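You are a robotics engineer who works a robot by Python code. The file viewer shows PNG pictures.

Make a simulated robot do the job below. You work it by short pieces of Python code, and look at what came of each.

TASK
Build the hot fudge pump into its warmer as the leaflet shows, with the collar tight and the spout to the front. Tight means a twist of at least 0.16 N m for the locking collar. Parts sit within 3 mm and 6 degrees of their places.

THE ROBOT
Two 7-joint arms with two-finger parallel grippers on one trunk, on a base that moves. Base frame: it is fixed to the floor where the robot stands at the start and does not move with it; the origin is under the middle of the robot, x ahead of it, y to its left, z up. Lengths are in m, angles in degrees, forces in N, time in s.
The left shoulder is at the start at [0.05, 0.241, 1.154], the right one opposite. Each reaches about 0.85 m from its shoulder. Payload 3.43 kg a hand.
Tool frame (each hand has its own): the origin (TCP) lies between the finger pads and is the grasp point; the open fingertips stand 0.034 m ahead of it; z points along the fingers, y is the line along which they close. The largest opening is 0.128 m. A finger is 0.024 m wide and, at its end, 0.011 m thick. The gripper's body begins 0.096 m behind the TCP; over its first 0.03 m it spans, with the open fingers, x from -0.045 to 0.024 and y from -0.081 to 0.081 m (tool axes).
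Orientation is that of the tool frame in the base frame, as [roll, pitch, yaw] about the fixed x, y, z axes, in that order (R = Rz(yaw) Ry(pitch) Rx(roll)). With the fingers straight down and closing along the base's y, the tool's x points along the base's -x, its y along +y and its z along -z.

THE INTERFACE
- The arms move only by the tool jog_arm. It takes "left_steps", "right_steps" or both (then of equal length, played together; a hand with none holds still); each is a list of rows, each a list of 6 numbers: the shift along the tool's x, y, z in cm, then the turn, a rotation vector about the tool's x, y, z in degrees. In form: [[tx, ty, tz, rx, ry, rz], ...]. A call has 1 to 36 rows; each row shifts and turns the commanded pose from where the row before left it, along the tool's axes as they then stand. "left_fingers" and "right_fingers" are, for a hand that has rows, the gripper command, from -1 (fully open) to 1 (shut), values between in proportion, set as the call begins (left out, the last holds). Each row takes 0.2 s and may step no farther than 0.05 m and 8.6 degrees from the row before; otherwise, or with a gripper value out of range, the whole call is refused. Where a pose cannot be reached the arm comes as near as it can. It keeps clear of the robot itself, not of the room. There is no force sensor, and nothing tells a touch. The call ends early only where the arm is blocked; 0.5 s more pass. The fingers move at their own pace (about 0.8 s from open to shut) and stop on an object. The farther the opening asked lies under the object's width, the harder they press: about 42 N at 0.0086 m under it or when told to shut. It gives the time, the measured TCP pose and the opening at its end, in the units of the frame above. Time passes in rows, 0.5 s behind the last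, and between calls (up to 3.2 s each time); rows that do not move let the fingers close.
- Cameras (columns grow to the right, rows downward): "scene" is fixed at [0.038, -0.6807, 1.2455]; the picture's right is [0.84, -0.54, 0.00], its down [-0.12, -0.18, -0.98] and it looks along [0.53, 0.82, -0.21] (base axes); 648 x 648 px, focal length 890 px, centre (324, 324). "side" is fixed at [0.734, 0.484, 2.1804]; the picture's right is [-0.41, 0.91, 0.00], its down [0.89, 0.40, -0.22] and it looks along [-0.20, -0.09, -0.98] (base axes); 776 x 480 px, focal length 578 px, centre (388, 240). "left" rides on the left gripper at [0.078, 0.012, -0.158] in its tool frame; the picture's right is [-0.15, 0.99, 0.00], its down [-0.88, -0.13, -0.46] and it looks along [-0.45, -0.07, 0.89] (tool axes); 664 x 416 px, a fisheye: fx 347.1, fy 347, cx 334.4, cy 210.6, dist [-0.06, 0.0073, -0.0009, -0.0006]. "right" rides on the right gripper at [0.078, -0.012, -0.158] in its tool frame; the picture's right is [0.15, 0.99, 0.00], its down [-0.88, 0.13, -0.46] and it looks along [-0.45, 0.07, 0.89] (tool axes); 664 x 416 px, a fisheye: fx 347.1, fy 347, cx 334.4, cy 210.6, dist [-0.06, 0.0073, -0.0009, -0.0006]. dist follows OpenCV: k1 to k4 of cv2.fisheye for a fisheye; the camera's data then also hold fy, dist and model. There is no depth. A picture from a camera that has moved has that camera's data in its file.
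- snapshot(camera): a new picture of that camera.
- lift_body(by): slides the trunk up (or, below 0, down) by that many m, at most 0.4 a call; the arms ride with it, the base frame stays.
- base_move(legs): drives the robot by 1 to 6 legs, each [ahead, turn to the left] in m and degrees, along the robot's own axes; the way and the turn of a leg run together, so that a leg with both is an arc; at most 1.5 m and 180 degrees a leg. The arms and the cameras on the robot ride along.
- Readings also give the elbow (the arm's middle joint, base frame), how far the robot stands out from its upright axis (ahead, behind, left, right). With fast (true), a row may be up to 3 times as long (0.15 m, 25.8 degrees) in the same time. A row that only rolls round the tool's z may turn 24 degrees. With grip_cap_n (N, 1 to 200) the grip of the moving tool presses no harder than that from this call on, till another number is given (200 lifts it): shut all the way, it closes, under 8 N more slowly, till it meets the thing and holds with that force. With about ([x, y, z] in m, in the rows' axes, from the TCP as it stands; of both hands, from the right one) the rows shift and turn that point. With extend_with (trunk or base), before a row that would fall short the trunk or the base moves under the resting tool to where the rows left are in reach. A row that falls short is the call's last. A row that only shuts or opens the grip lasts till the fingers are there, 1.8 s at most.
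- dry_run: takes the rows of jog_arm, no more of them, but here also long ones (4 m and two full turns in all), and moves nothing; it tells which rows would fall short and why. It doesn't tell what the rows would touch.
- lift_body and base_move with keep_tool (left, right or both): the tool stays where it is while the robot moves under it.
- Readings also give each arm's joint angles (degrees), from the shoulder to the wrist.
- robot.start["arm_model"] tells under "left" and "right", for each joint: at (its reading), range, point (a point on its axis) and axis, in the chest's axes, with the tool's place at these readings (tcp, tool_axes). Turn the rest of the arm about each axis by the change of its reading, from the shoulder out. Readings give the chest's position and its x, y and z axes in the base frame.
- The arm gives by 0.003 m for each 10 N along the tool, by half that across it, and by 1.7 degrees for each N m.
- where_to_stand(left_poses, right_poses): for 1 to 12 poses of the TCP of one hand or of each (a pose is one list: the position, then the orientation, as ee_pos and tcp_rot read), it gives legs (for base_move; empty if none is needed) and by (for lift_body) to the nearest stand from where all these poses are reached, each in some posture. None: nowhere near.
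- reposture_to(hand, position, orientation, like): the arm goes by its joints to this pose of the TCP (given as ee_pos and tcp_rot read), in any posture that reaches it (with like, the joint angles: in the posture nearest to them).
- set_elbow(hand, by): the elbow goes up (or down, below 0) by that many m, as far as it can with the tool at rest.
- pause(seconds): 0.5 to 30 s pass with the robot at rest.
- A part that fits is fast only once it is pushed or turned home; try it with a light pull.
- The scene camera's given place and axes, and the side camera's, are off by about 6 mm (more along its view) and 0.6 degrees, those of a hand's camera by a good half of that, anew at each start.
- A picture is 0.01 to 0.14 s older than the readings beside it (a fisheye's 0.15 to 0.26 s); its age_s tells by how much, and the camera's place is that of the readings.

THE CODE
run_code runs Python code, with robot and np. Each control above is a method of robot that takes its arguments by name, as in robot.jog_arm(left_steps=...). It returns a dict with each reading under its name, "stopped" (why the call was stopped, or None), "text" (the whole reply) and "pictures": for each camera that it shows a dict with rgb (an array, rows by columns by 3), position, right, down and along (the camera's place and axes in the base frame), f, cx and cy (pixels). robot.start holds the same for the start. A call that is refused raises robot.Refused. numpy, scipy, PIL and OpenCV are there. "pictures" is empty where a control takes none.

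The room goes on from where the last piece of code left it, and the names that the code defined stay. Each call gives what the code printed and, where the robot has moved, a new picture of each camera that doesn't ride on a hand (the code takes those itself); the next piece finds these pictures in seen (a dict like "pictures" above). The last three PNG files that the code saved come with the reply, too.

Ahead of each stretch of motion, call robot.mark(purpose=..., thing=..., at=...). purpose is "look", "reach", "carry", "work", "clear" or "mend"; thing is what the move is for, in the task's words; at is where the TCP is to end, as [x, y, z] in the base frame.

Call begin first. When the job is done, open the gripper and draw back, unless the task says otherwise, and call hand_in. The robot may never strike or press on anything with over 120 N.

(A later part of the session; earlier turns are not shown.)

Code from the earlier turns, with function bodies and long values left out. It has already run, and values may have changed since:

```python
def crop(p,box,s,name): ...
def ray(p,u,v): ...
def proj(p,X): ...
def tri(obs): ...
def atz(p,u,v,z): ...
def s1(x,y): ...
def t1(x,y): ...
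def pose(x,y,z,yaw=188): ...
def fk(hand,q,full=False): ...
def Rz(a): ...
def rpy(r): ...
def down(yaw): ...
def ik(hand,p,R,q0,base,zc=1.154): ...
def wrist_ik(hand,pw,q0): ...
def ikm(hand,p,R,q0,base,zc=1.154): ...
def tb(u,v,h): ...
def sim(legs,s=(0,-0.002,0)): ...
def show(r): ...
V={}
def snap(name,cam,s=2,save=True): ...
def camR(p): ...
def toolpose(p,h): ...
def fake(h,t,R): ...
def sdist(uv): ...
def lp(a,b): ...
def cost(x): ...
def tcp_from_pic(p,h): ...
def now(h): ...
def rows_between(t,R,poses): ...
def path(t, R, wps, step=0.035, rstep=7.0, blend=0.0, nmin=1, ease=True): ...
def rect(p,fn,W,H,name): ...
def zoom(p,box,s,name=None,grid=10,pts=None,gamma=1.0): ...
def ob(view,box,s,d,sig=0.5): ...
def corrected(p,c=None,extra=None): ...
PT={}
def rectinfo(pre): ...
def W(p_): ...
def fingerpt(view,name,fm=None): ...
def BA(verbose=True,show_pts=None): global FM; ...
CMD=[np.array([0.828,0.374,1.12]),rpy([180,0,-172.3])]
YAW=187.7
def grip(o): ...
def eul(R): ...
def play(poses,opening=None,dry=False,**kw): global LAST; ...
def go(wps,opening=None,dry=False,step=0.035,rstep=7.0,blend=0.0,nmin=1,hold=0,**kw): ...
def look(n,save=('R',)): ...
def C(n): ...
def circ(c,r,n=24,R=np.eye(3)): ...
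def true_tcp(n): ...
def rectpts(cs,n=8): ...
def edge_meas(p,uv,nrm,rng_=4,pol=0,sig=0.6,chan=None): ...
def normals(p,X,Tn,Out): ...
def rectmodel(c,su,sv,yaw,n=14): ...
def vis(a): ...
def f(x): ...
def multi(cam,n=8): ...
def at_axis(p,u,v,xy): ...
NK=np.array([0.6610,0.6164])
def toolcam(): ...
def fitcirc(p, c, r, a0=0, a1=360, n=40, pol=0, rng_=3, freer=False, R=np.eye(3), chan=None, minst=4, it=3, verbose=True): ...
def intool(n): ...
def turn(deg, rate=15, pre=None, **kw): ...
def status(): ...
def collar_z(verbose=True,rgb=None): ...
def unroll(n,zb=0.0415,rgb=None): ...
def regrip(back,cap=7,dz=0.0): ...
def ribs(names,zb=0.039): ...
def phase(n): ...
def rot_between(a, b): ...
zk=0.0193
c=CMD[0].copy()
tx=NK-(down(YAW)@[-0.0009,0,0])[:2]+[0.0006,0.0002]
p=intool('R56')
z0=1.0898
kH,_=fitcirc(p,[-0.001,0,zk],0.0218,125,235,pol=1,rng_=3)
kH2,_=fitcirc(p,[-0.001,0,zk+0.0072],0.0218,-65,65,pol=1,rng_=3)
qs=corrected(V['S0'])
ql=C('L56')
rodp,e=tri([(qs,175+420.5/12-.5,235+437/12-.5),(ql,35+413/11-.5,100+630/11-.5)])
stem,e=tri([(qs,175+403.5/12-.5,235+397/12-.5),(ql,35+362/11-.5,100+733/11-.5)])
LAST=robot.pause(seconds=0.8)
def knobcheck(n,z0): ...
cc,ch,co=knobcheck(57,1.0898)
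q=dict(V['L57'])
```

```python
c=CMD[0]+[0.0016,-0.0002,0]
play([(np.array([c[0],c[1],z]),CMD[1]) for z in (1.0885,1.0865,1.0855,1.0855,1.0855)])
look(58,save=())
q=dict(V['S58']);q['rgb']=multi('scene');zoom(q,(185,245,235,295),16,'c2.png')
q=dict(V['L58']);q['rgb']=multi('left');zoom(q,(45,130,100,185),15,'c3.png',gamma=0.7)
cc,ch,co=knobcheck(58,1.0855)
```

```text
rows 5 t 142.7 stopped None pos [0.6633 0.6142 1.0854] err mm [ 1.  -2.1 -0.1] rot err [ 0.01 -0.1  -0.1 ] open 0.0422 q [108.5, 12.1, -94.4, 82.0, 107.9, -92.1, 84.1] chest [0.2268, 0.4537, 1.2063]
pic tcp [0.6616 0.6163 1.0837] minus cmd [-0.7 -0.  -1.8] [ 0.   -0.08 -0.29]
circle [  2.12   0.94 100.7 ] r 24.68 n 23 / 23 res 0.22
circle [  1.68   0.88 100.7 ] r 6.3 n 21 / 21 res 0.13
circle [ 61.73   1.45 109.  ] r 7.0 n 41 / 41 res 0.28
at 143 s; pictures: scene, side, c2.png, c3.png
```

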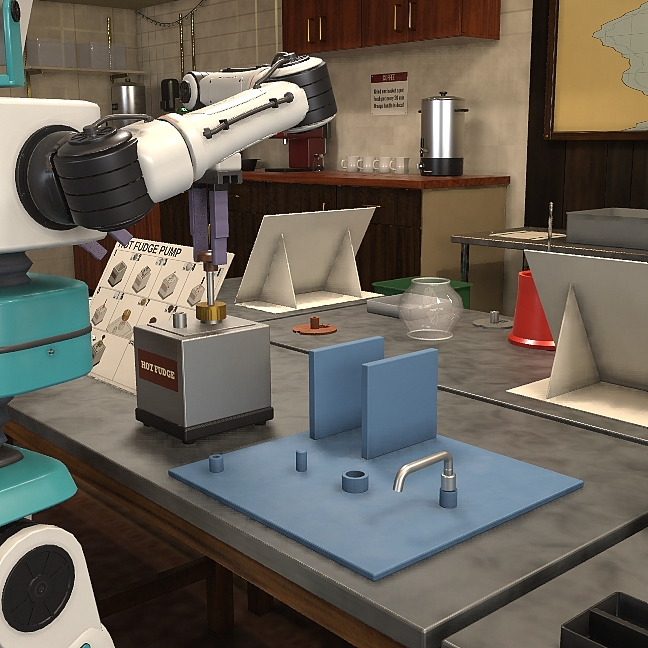

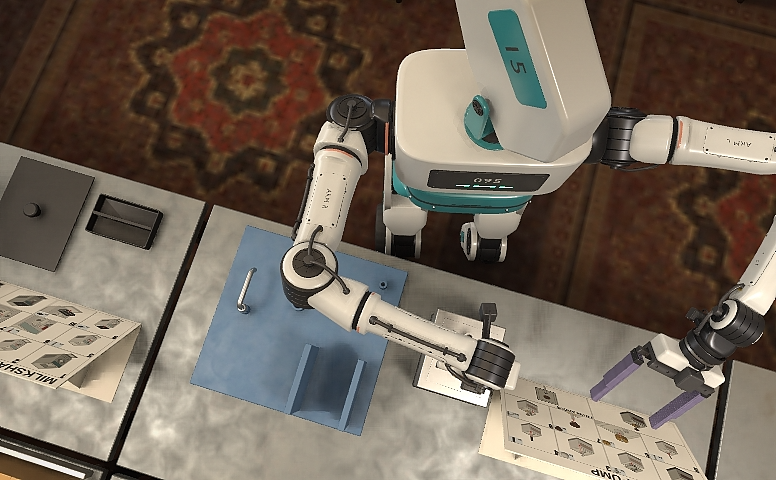

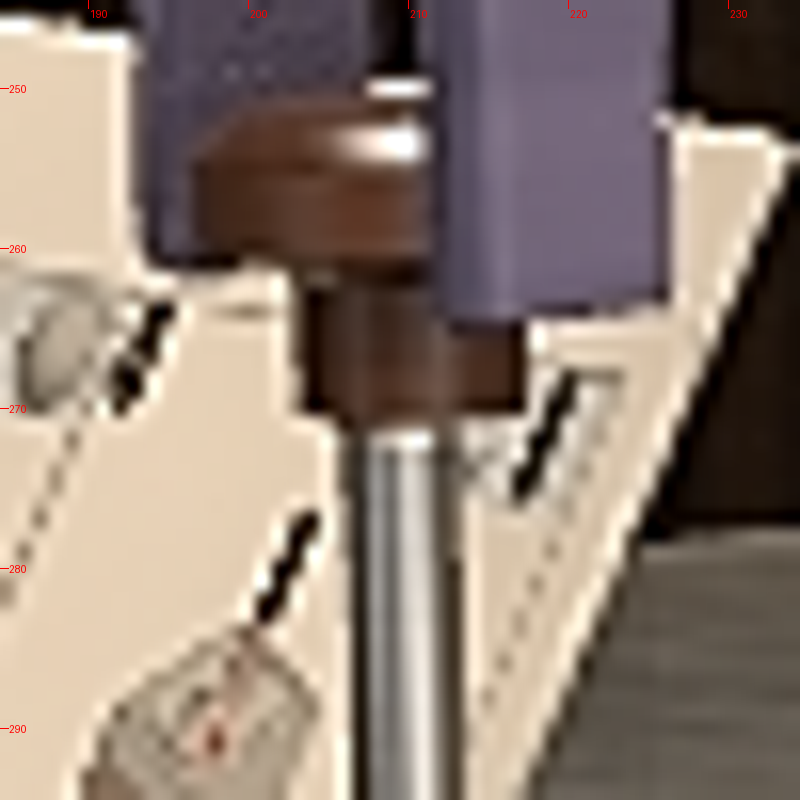

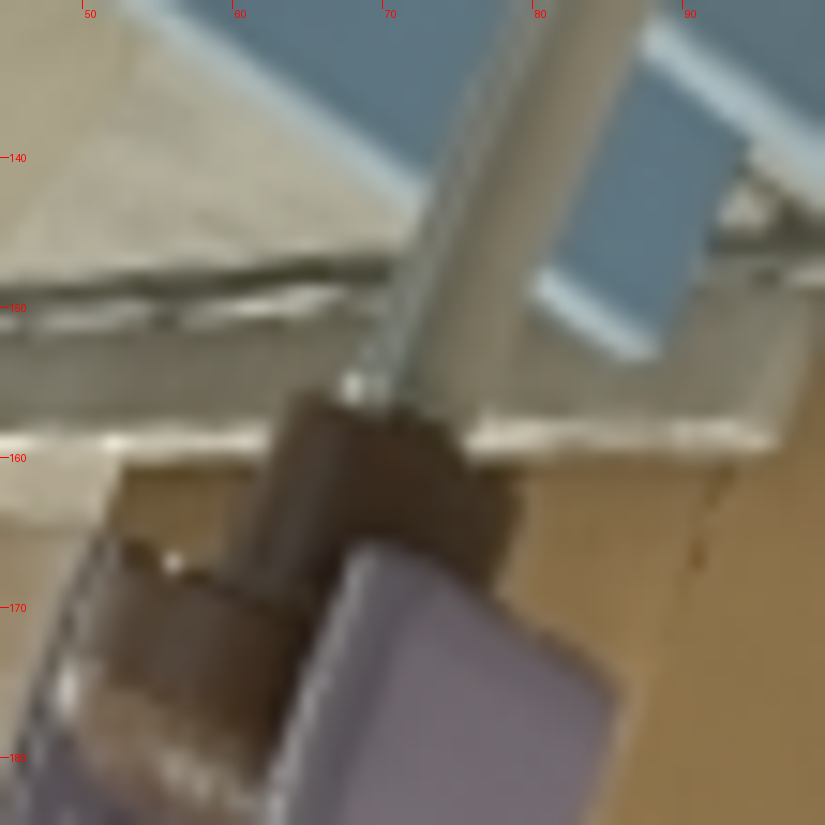

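```python
c=CMD[0]+[-0.0015,0.0005,-0.0005]
play([(c,CMD[1])]*3)
look(59,save=())
q=dict(V['S59']);q['rgb']=multi('scene');zoom(q,(185,245,235,295),16,'c2.png')
q=dict(V['L59']);q['rgb']=multi('left');zoom(q,(45,130,100,185),15,'c3.png',gamma=0.7)
cc,ch,co=knobcheck(59,1.085)
```

```text
rows 3 t 143.4 stopped None pos [0.6594 0.6152 1.0834] err mm [-1.4 -1.6 -1.6] rot err [ 0.01 -0.1  -0.1 ] open 0.0422 q [108.6, 12.1, -94.3, 82.4, 107.9, -92.1, 84.5] chest [0.2269, 0.4537, 1.2063]
pic tcp [0.6612 0.6168 1.0841] minus cmd [ 0.4  0.  -0.9] [-0.02 -0.09 -0.27]
circle [ -0.16   0.37 100.2 ] r 24.64 n 23 / 23 res 0.24
circle [ -0.64   0.52 100.2 ] r 6.3 n 20 / 21 res 0.19
circle [ 59.52   0.84 108.5 ] r 7.0 n 41 / 41 res 0.33
at 143 s; pictures: scene, side, c2.png, c3.png
```

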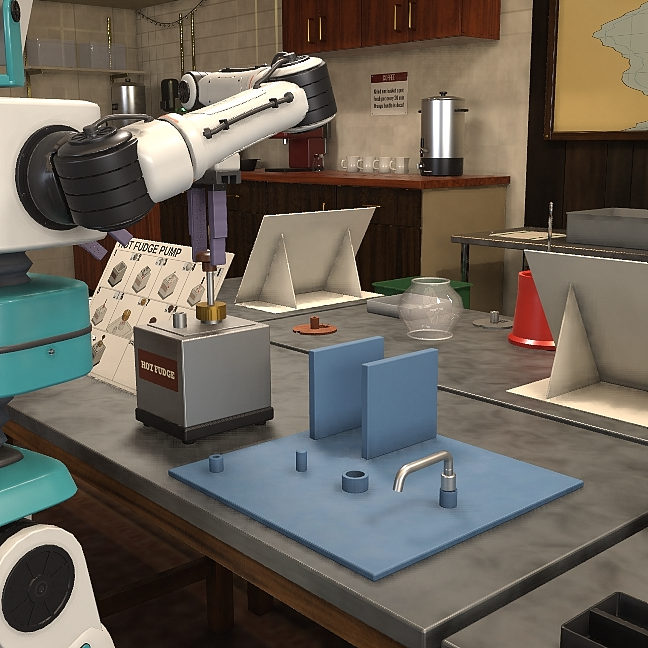

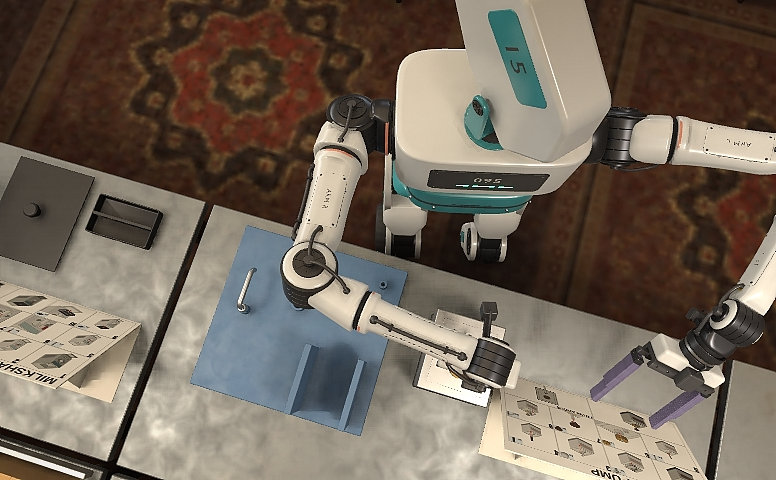

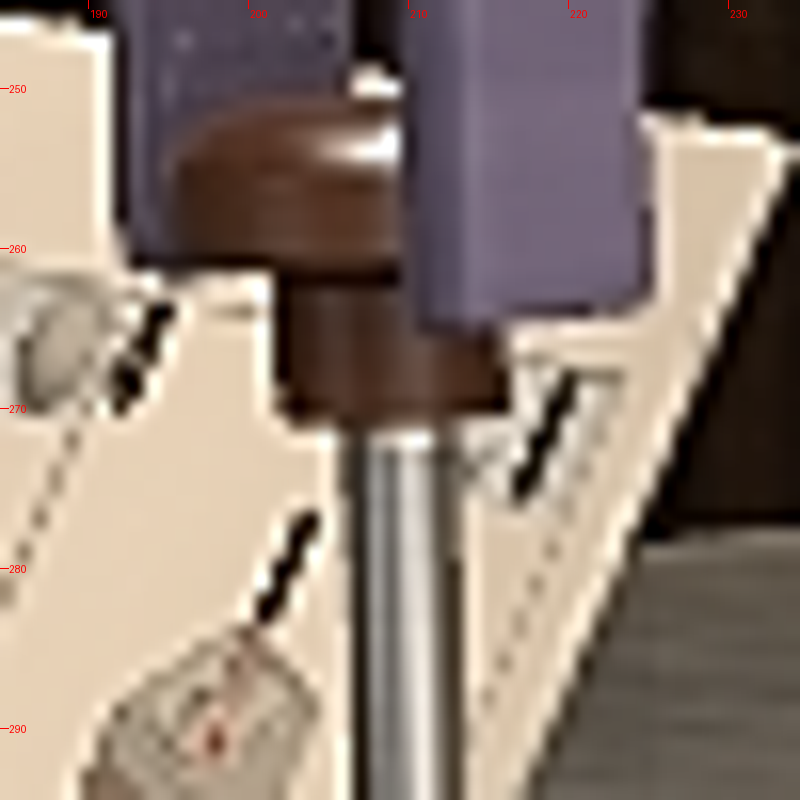

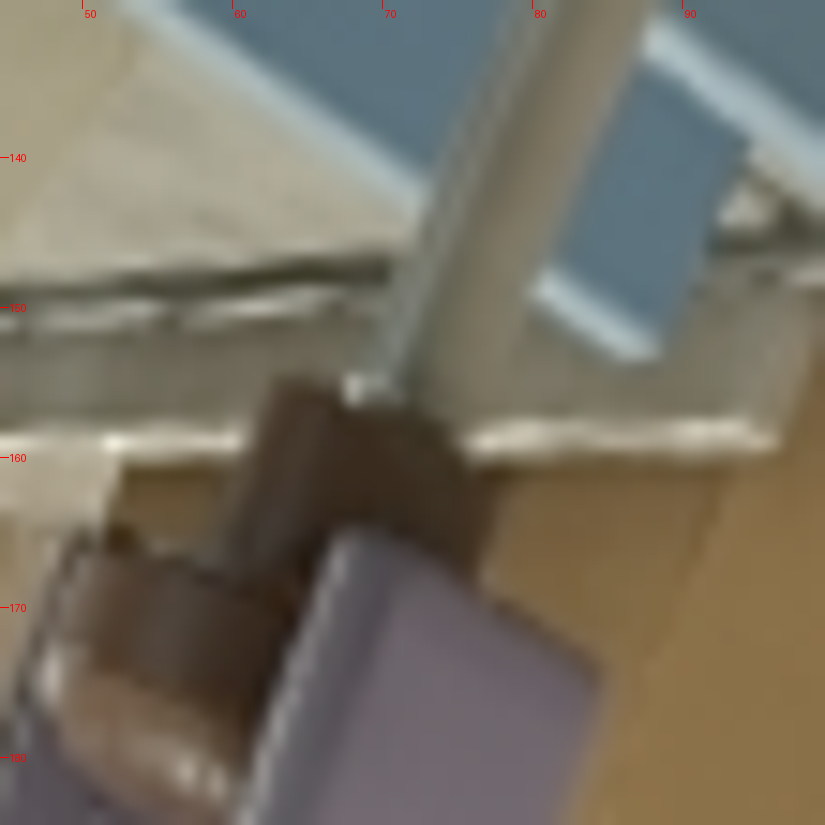

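```python
robot.mark(purpose='work',thing='knob',at=[0.6614,0.6168,1.068])
c=CMD[0]+[0.0006,0,0]
def stem_z(rgb=None):
    q=corrected(V['S0']);q['rgb']=multi('scene',3) if rgb is None else rgb
    im=q['rgb'].astype(float);g=im.mean(2);d=NK-q['position'][:2];d/=np.linalg.norm(d)
    u=int(round(proj(q,[*NK,LAST['right_ee_pos'][2]-0.045])[0,0]));v0=int(proj(q,[*(NK-0.0115*d),LAST['right_ee_pos'][2]-0.0454])[0,1])
    pr=g[v0-4:v0+6,u-1:u+2].mean(1);dd=np.diff(pr);i=np.argmax(dd);w=np.maximum(dd[max(0,i-1):i+2],0);vv=v0-4+0.5+np.sum(np.arange(max(0,i-1),max(0,i-1)+len(w))*w)/w.sum()
    return at_axis(q,u,vv,NK-0.0115*d)[2]
def press(zs,hold=2):
    play([(np.array([c[0],c[1],z]),CMD[1]) for z in list(zs)+[zs[-1]]*hold])
    tz=(LAST['right_ee_pos'][2]+now('right')[0][2])/2
    print('cmd %.4f tcp %.4f give mm %.1f stem bottom %.4f'%(CMD[0][2],tz,(tz-CMD[0][2])*1000,stem_z()))
    return tz-CMD[0][2]
press([1.0845,1.083,1.081,1.079,1.077])
look(60,save=())
zoom(V['S60'],(180,245,240,325),10,'c2.png')
zoom(V['L60'],(40,100,115,185),10,'c3.png',gamma=0.7)
```

```text
rows 7 t 144.9 stopped None pos [0.6605 0.6174 1.0788] err mm [-0.9  0.6  1.8] rot err [ 0.13 -0.19 -0.2 ] open 0.0422 q [108.0, 12.3, -94.5, 82.8, 107.4, -91.5, 84.7] chest [0.2266, 0.4536, 1.2064]
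cmd 1.0770 tcp 1.0790 give mm 2.0 stem bottom 1.0339
pic tcp [0.6611 0.6162 1.0792] minus cmd [-0.3 -0.6  2.2] [ 0.19 -0.13 -0.33]
at 145 s; pictures: scene, side, c2.png, c3.png
```

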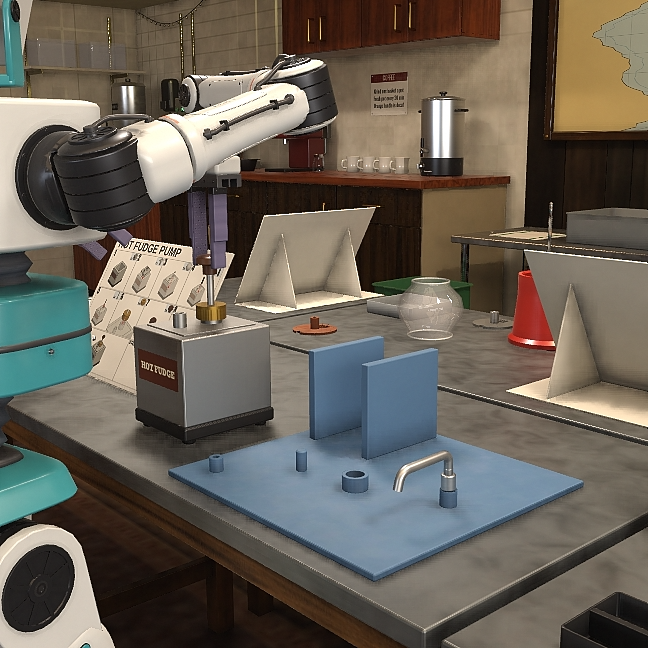

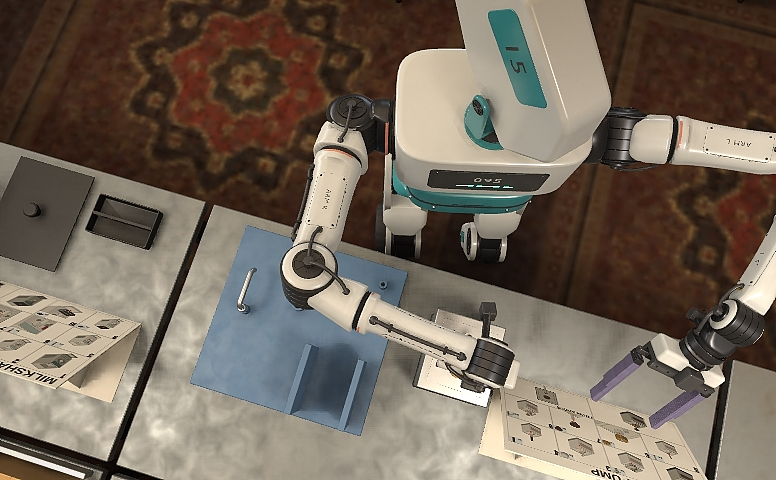

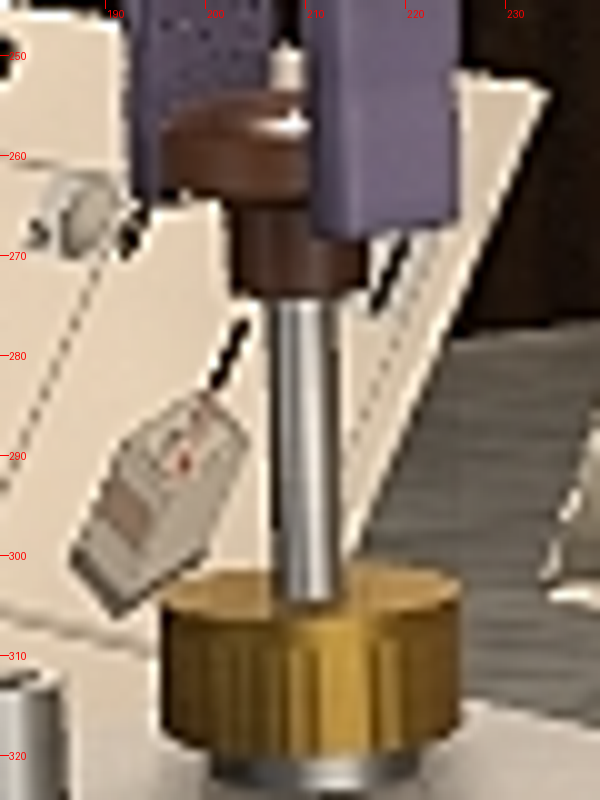

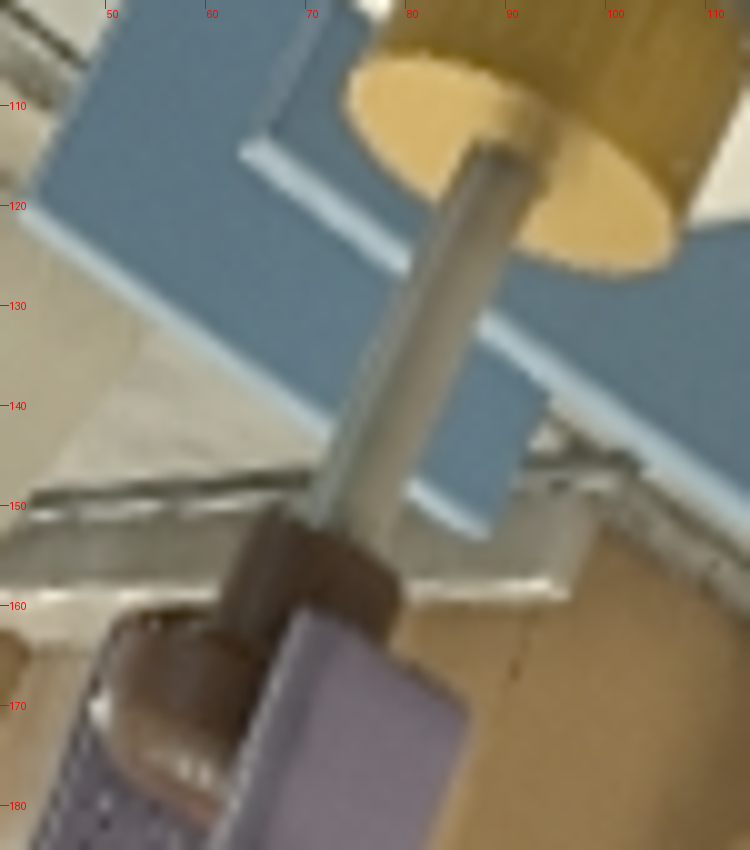

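```python
press([1.075,1.073,1.071,1.069])
look(61,save=())
zoom(V['S61'],(180,245,240,325),10,'c2.png')
zoom(V['R61'],(260,110,410,250),5,'c1.png')
```

```text
rows 6 t 146.2 stopped None pos [0.6607 0.6161 1.0745] err mm [-0.7 -0.7  5.5] rot err [ 0.24 -0.27 -0.3 ] open 0.0422 q [107.5, 12.3, -94.7, 83.1, 106.8, -91.0, 84.9] chest [0.226, 0.4547, 1.2075]
cmd 1.0690 tcp 1.0745 give mm 5.5 stem bottom 1.0290
pic tcp [0.6612 0.6174 1.0745] minus cmd [-0.2  0.6  5.5] [ 0.22 -0.24 -0.26]
at 146 s; pictures: scene, side, c2.png, c1.png
```

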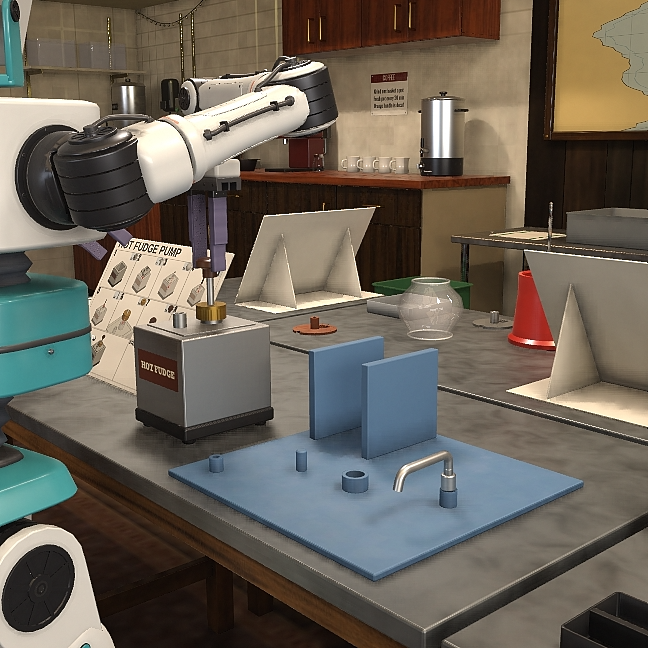

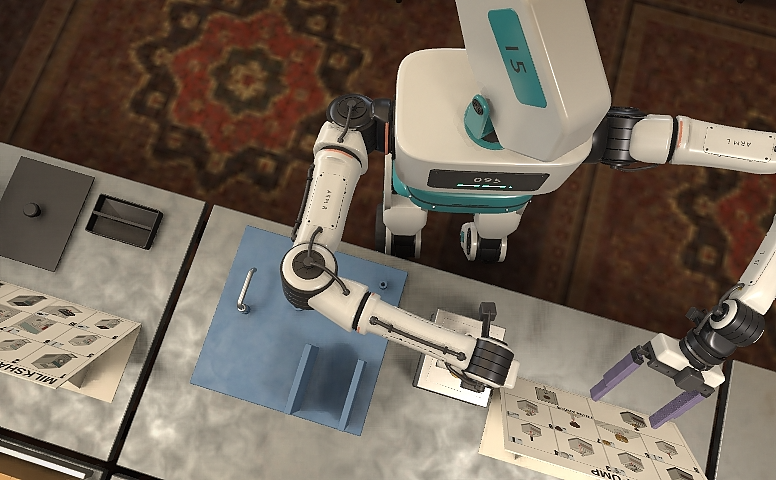

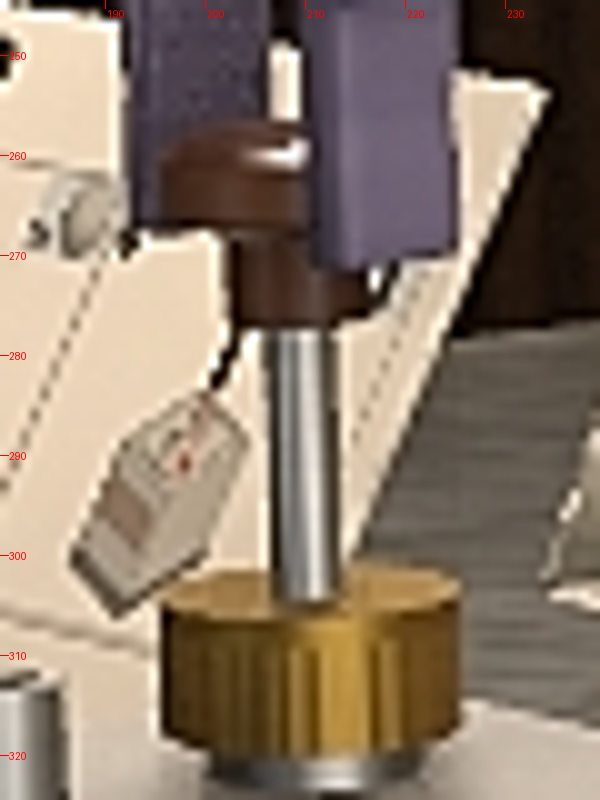

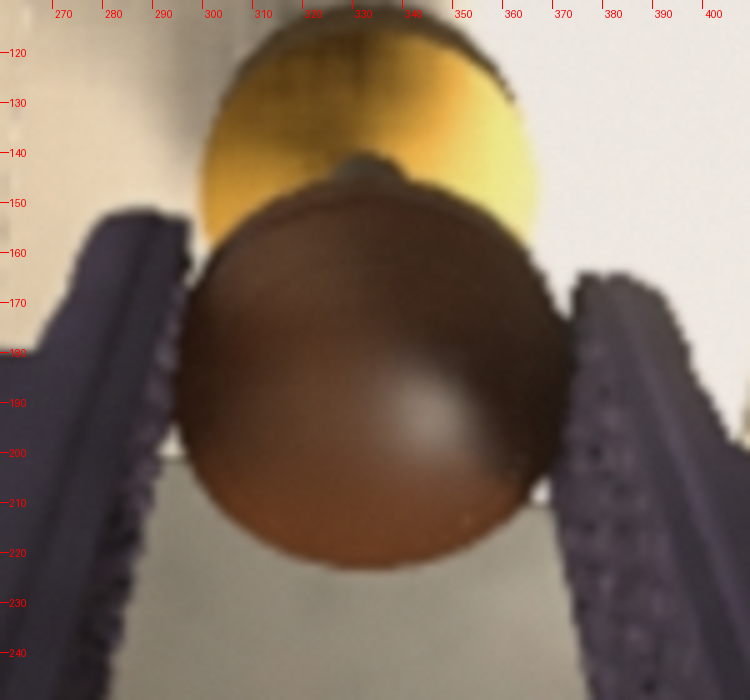

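```python
press([1.067,1.065,1.063,1.062])
look(62,save=())
zoom(V['S62'],(180,245,240,325),10,'c2.png')
```

```text
rows 6 t 147.5 stopped None pos [0.6591 0.618  1.0698] err mm [-2.3  1.2  7.8] rot err [ 0.34 -0.26 -0.3 ] open 0.0422 q [107.3, 12.4, -95.8, 83.4, 106.7, -89.8, 84.8] chest [0.2253, 0.4535, 1.2095]
cmd 1.0620 tcp 1.0697 give mm 7.7 stem bottom 1.0243
pic tcp [0.6619 0.6167 1.0696] minus cmd [ 0.5 -0.1  7.6] [ 0.33 -0.34 -0.29]
at 148 s; pictures: scene, side, c2.png
```

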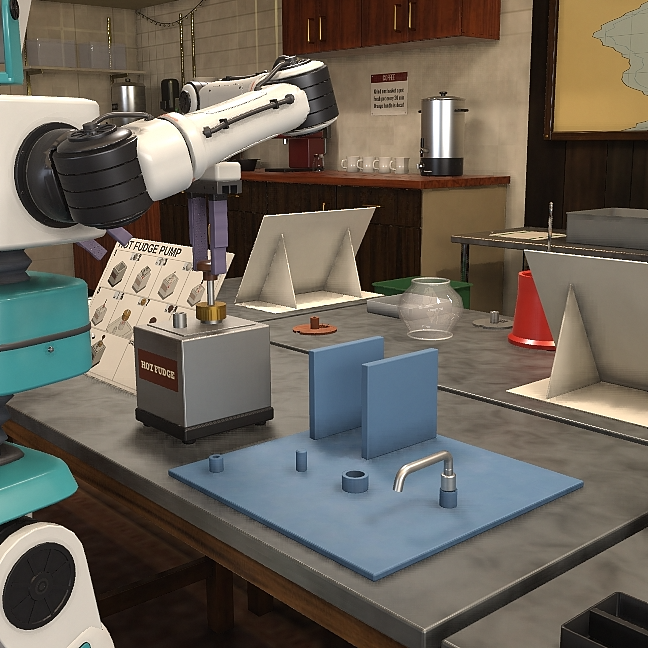

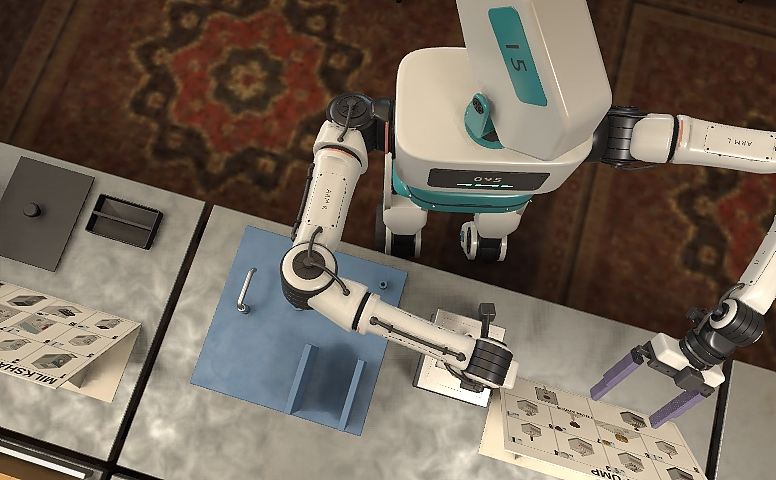

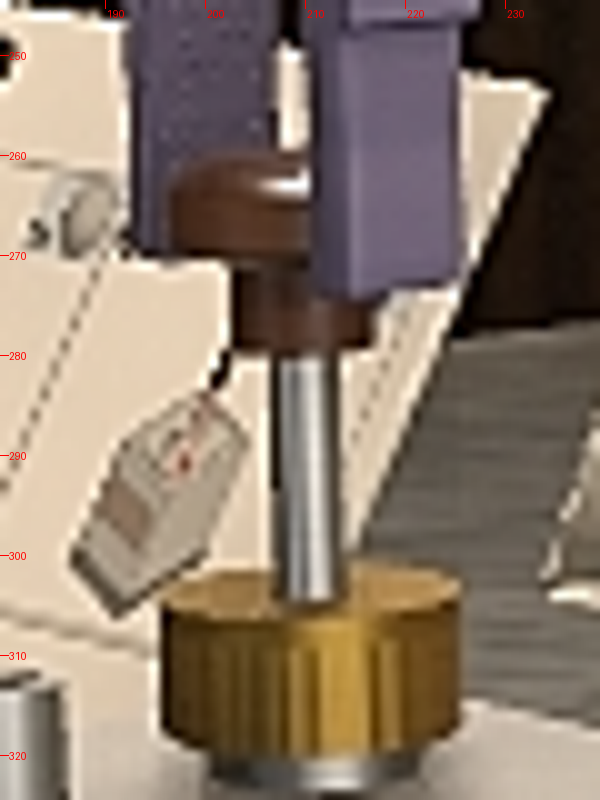

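```python
press([1.060,1.058,1.056,1.055])
look(63,save=())
zoom(V['S63'],(180,245,240,325),10,'c2.png')
```

```text
rows 6 t 148.8 stopped None pos [0.6586 0.6183 1.0695] err mm [-2.8  1.5 14.5] rot err [ 0.57 -0.53 -0.3 ] open 0.0422 q [107.1, 12.5, -95.7, 83.7, 106.4, -89.5, 85.0] chest [0.2252, 0.453, 1.2096]
cmd 1.0550 tcp 1.0695 give mm 14.5 stem bottom 1.0240
pic tcp [0.661  0.6175 1.0695] minus cmd [-0.4  0.8 14.5] [ 0.56 -0.54 -0.33]
at 149 s; pictures: scene, side, c2.png
```

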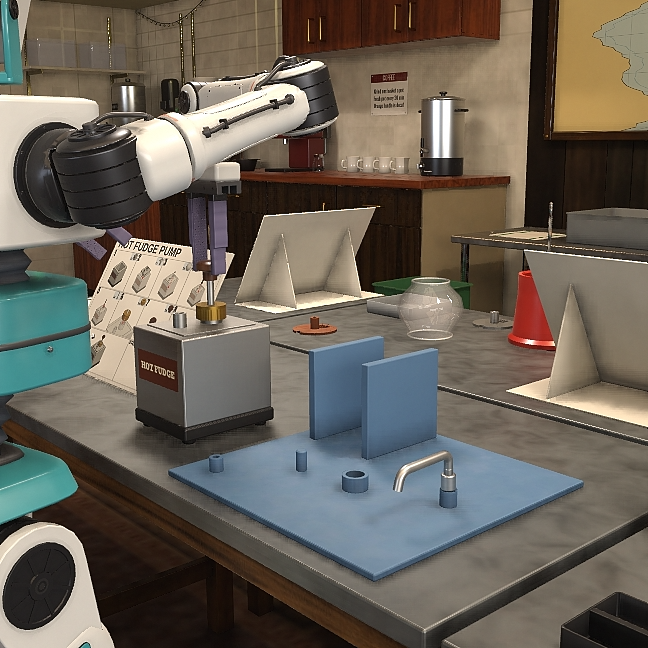

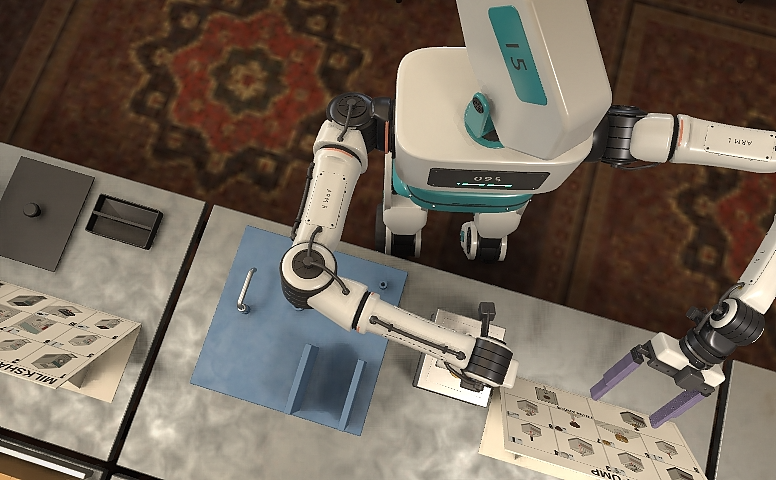

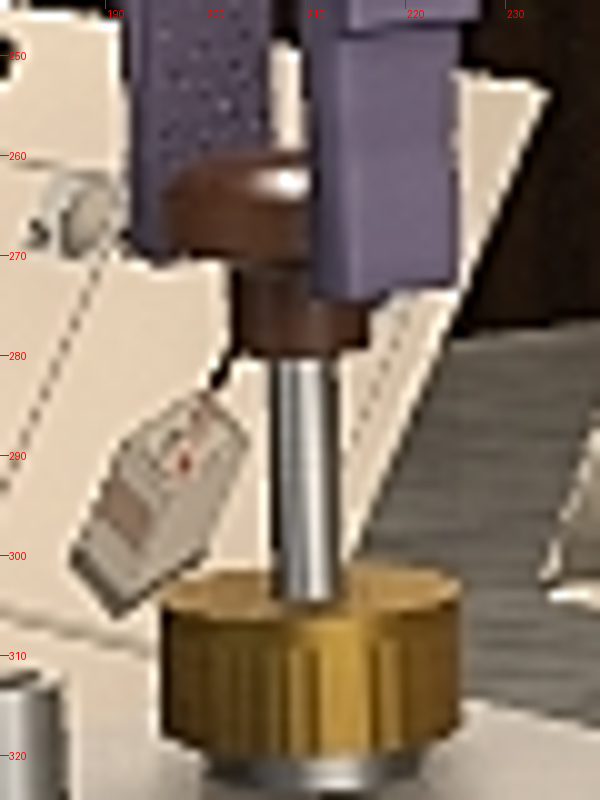

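```python
print(CMD, now('right'))
print(PT)
```

```text
[array([0.6614, 0.6168, 1.055 ]), array([[-0.991, -0.134, -0.   ],
       [-0.134,  0.991,  0.   ],
       [ 0.   ,  0.   , -1.   ]])] (array([0.661 , 0.6175, 1.0695]), array([[-0.9917, -0.1284,  0.0094],
       [-0.1283,  0.9917,  0.0097],
       [-0.0105,  0.0084, -0.9999]]))
{'collar': array([0.8582, 0.2644, 0.8144]), 'iBL': array([0.695 , 0.6736, 0.9507]), 'iBR': array([0.7091, 0.5725, 0.9499]), 'iFL': array([0.5731, 0.6561, 0.9499]), 'iFR': array([0.5875, 0.555 , 0.9501]), 'lidBL': array([0.8749, 0.4425, 0.9354]), 'lidBR': array([0.8914, 0.327 , 0.9348]), 'lidFL': array([0.7403, 0.4241, 0.9355]), 'lidFR': array([0.7561, 0.3089, 0.9359]), 'matBR': array([0.9461, 0.0714, 0.7899]), 'matFL': array([0.4959, 0.4321, 0.7884]), 'matFR': array([0.554 , 0.018 , 0.7894]), 'neck': array([0.8352, 0.3781, 0.9605]), 'outlet': array([0.7757, 0.37  , 0.9587]), 'rod': array([0.6743, 0.2246, 0.8977]), 'spring': array([0.651 , 0.323 , 0.8755]), 'wBL': array([0.7136, 0.6996, 0.9501]), 'wBR': array([0.734 , 0.5518, 0.9502]), 'wFL': array([0.548 , 0.6769, 0.9497]), 'wFR': array([0.5686, 0.5291, 0.9506]), 'l2FL': array([0.5663, 0.6625, 0.9532]), 'l2FR': array([0.5818, 0.5472, 0.9528]), 'outlet2': array([0.6016, 0.6085, 0.9769]), 'ball': array([0.5506, 0.3895, 0.8179]), 'hub': array([0.7396, 0.1125, 0.8316]), 'neck2': array([0.6609, 0.6166, 0.9798]), 'piston': array([0.6747, 0.2249, 0.8119])}
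at 149 s; pictures: none, as the robot has not moved
```

```python
robot.mark(purpose='work',thing='knob',at=[0.6614,0.6168,1.0705])
print(c)
press([1.063,1.0705])
look(64,save=())
zoom(V['S64'],(130,150,290,350),4,'c1.png')
zoom(V['L64'],(10,0,200,210),4,'c2.png')
```

```text
[0.6614 0.6168 1.085 ]
rows 4 t 149.7 stopped None pos [0.6588 0.6179 1.0698] err mm [-2.6  1.1 -0.7] rot err [ 0.1   0.01 -0.2 ] open 0.0422 q [107.2, 12.2, -95.4, 83.2, 106.8, -90.4, 84.8] chest [0.2265, 0.454, 1.2099]
cmd 1.0705 tcp 1.0699 give mm -0.6 stem bottom 1.0244
pic tcp [0.6609 0.6174 1.0699] minus cmd [-0.5  0.6 -0.6] [ 0.03 -0.   -0.25]
at 150 s; pictures: scene, side, c1.png, c2.png
```

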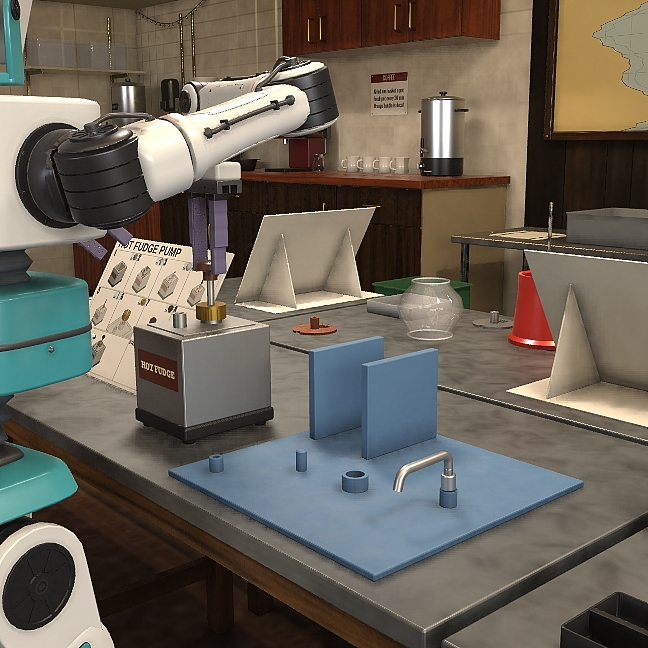

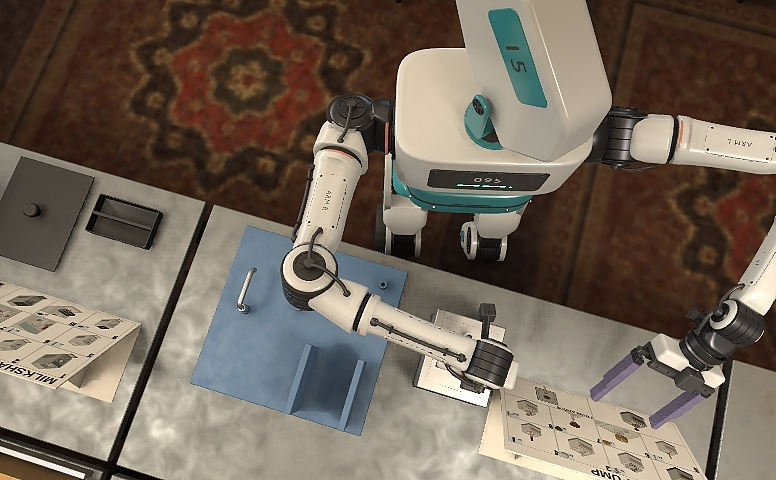

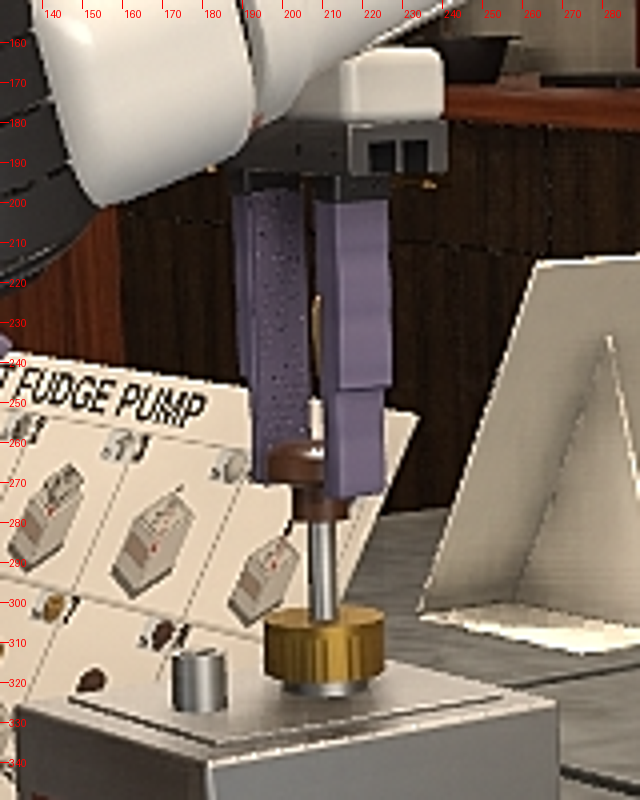

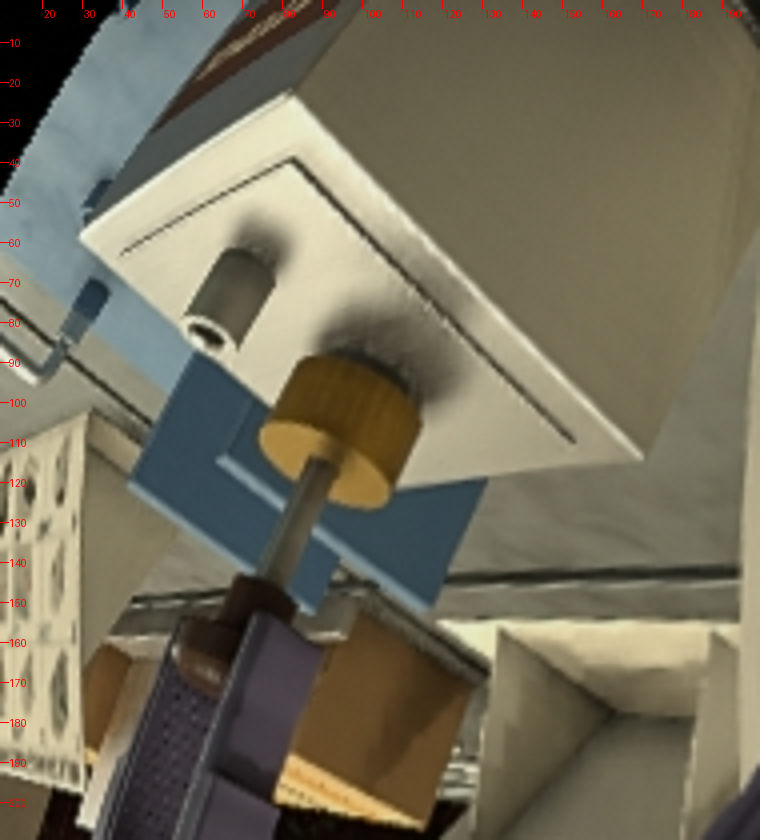

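```python
robot.mark(purpose='work',thing='knob',at=[0.6614,0.6168,1.0725])
print('collar',collar_z())
press([1.0725])
print('collar',collar_z())
look(65,save=())
zoom(V['S65'],(130,230,290,350),5,'c1.png')
zoom(V['S64'],(130,230,290,350),5,'c2.png')
```

```text
collar bottom z 0.9612 n 22 sd 0.60
collar 0.9612499999999987
rows 3 t 150.4 stopped None pos [0.6605 0.6158 1.0719] err mm [-0.9 -1.  -0.6] rot err [ 0.11 -0.09 -0.2 ] open 0.0422 q [107.3, 12.2, -95.3, 83.1, 106.9, -90.5, 84.7] chest [0.2265, 0.454, 1.2102]
cmd 1.0725 tcp 1.0719 give mm -0.6 stem bottom 1.0262
collar bottom z 0.9613 n 22 sd 0.57
collar 0.9613499999999987
pic tcp [0.6616 0.6169 1.0719] minus cmd [ 0.2  0.1 -0.6] [ 0.02 -0.04 -0.17]
at 150 s; pictures: scene, side, c1.png, c2.png
```

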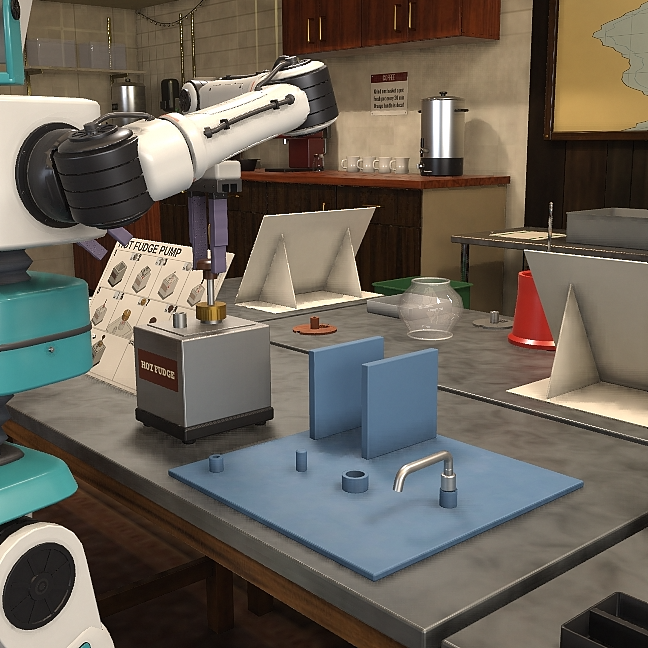

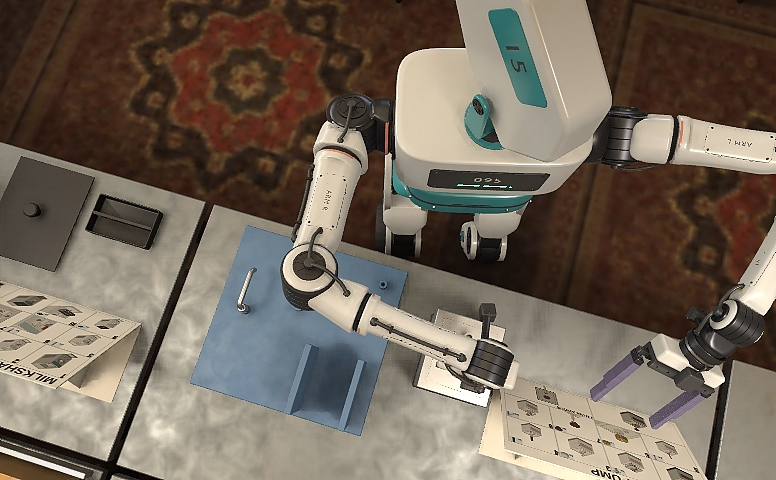

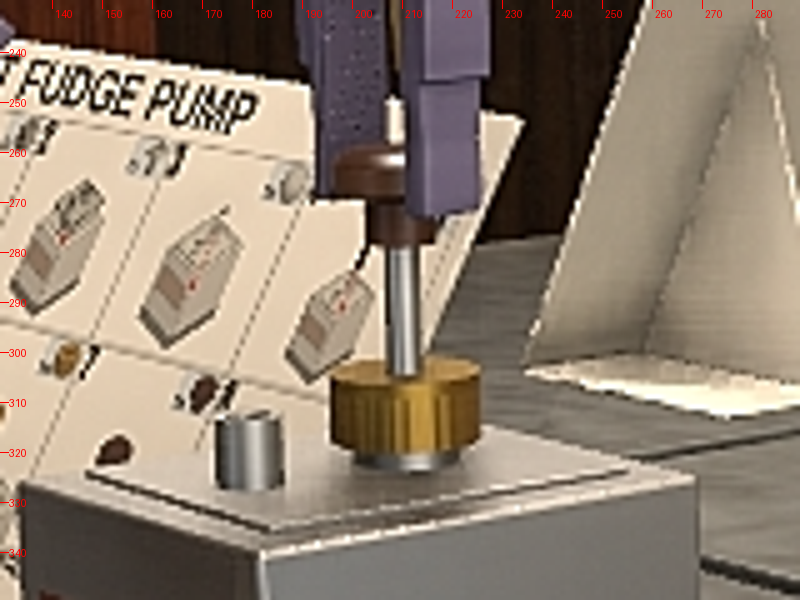

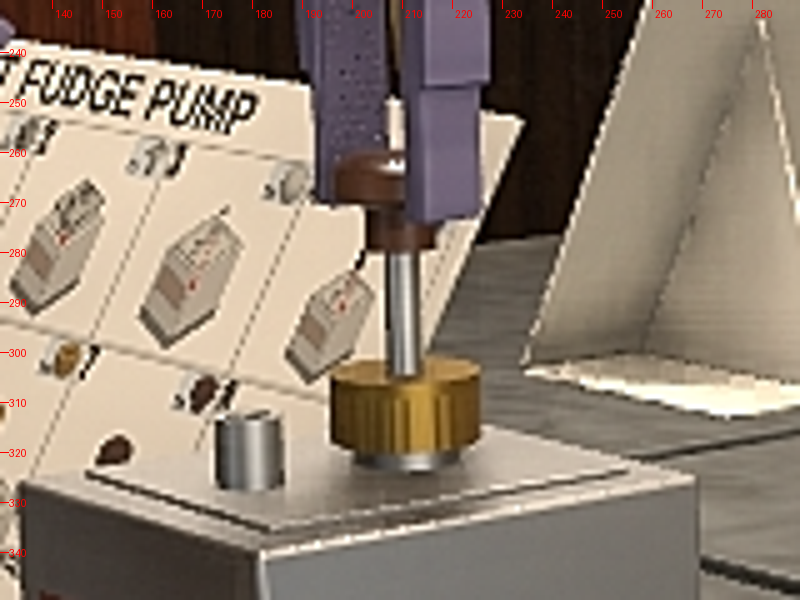

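```python
q=corrected(V['S65']);q['rgb']=multi('scene',6);V['Sm']=q
zoom(q,(385,440,470,515),11,'c1.png')
q2=corrected(V['T65']);q2['rgb']=multi('side',6);V['Tm']=q2
zoom(q2,(222,258,272,322),13,'c2.png')
print([k for k in V.keys()])
```

```text
['S0', 'T0', 'L0', 'R0', 'R1', 'L1', 'S1', 'T1', 'L2', 'R2', 'S2', 'R3', 'S3', 'L3', 'T3', 'R4', 'S4', 'L4', 'T4', 'R5', 'S5', 'L5', 'T5', 'R6', 'S6', 'L6', 'T6', 'R7', 'S7', 'L7', 'T7', 'R8', 'S8', 'L8', 'T8', 'R9', 'S9', 'L9', 'T9', 'R10', 'S10', 'L10', 'T10', 'R11', 'S11', 'L11', 'T11', 'R12', 'S12', 'L12', 'T12', 'R13', 'S13', 'L13', 'T13', 'R14', 'S14', 'L14', 'T14', 'R15', 'S15', 'L15', 'T15', 'R16', 'S16', 'L16', 'T16', 'R17', 'S17', 'L17', 'T17', 'R18', 'S18', 'L18', 'T18', 'R19', 'S19', 'L19', 'T19', 'R20', 'S20', 'L20', 'T20', 'R21', 'S21', 'L21', 'T21', 'R22', 'S22', 'L22', 'T22', 'R23', 'S23', 'L23', 'T23', 'R24', 'S24', 'L24', 'T24', 'R25', 'S25', 'L25', 'T25', 'R26', 'S26', 'L26', 'T26', 'R27', 'S27', 'L27', 'T27', 'R28', 'S28', 'L28', 'T28', 'R29', 'S29', 'L29', 'T29', 'R30', 'S30', 'L30', 'T30', 'R31', 'S31', 'L31', 'T31', 'R32', 'S32', 'L32', 'T32', 'R33', 'S33', 'L33', 'T33', 'R34', 'S34', 'L34', 'T34', 'R35', 'S35', 'L35', 'T35', 'R36', 'S36', 'L36', 'T36', 'R37', 'S37', 'L37', 'T37', 'R38', 'S38', 'L38', 'T38', 'R39', 'S39', 'L39', 'T39', 'R40', 'S40', 'L40', 'T40', 'R41', 'S41', 'L41', 'T41', 'R42', 'S42', 'L42', 'T42', 'R43', 'S43', 'L43', 'T43', 'R44', 'S44', 'L44', 'T44', 'R45', 'S45', 'L45', 'T45', 'R46', 'S46', 'L46', 'T46', 'R47', 'S47', 'L47', 'T47', 'R48', 'S48', 'L48', 'T48', 'R49', 'S49', 'L49', 'T49', 'R50', 'S50', 'L50', 'T50', 'R51', 'S51', 'L51', 'T51', 'R52', 'S52', 'L52', 'T52', 'R53', 'S53', 'L53', 'T53', 'R54', 'S54', 'L54', 'T54', 'R55', 'S55', 'L55', 'T55', 'R56', 'S56', 'L56', 'T56', 'R57',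 'S57', 'L57', 'T57', 'R58', 'S58', 'L58', 'T58', 'R59', 'S59', 'L59', 'T59', 'R60', 'S60', 'L60', 'T60', 'R61', 'S61', 'L61', 'T61', 'R62', 'S62', 'L62', 'T62', 'R63', 'S63', 'L63', 'T63', 'R64', 'S64', 'L64', 'T64', 'R65', 'S65', 'L65', 'T65', 'Sm', 'Tm']
at 150 s; pictures: c1.png, c2.png
```

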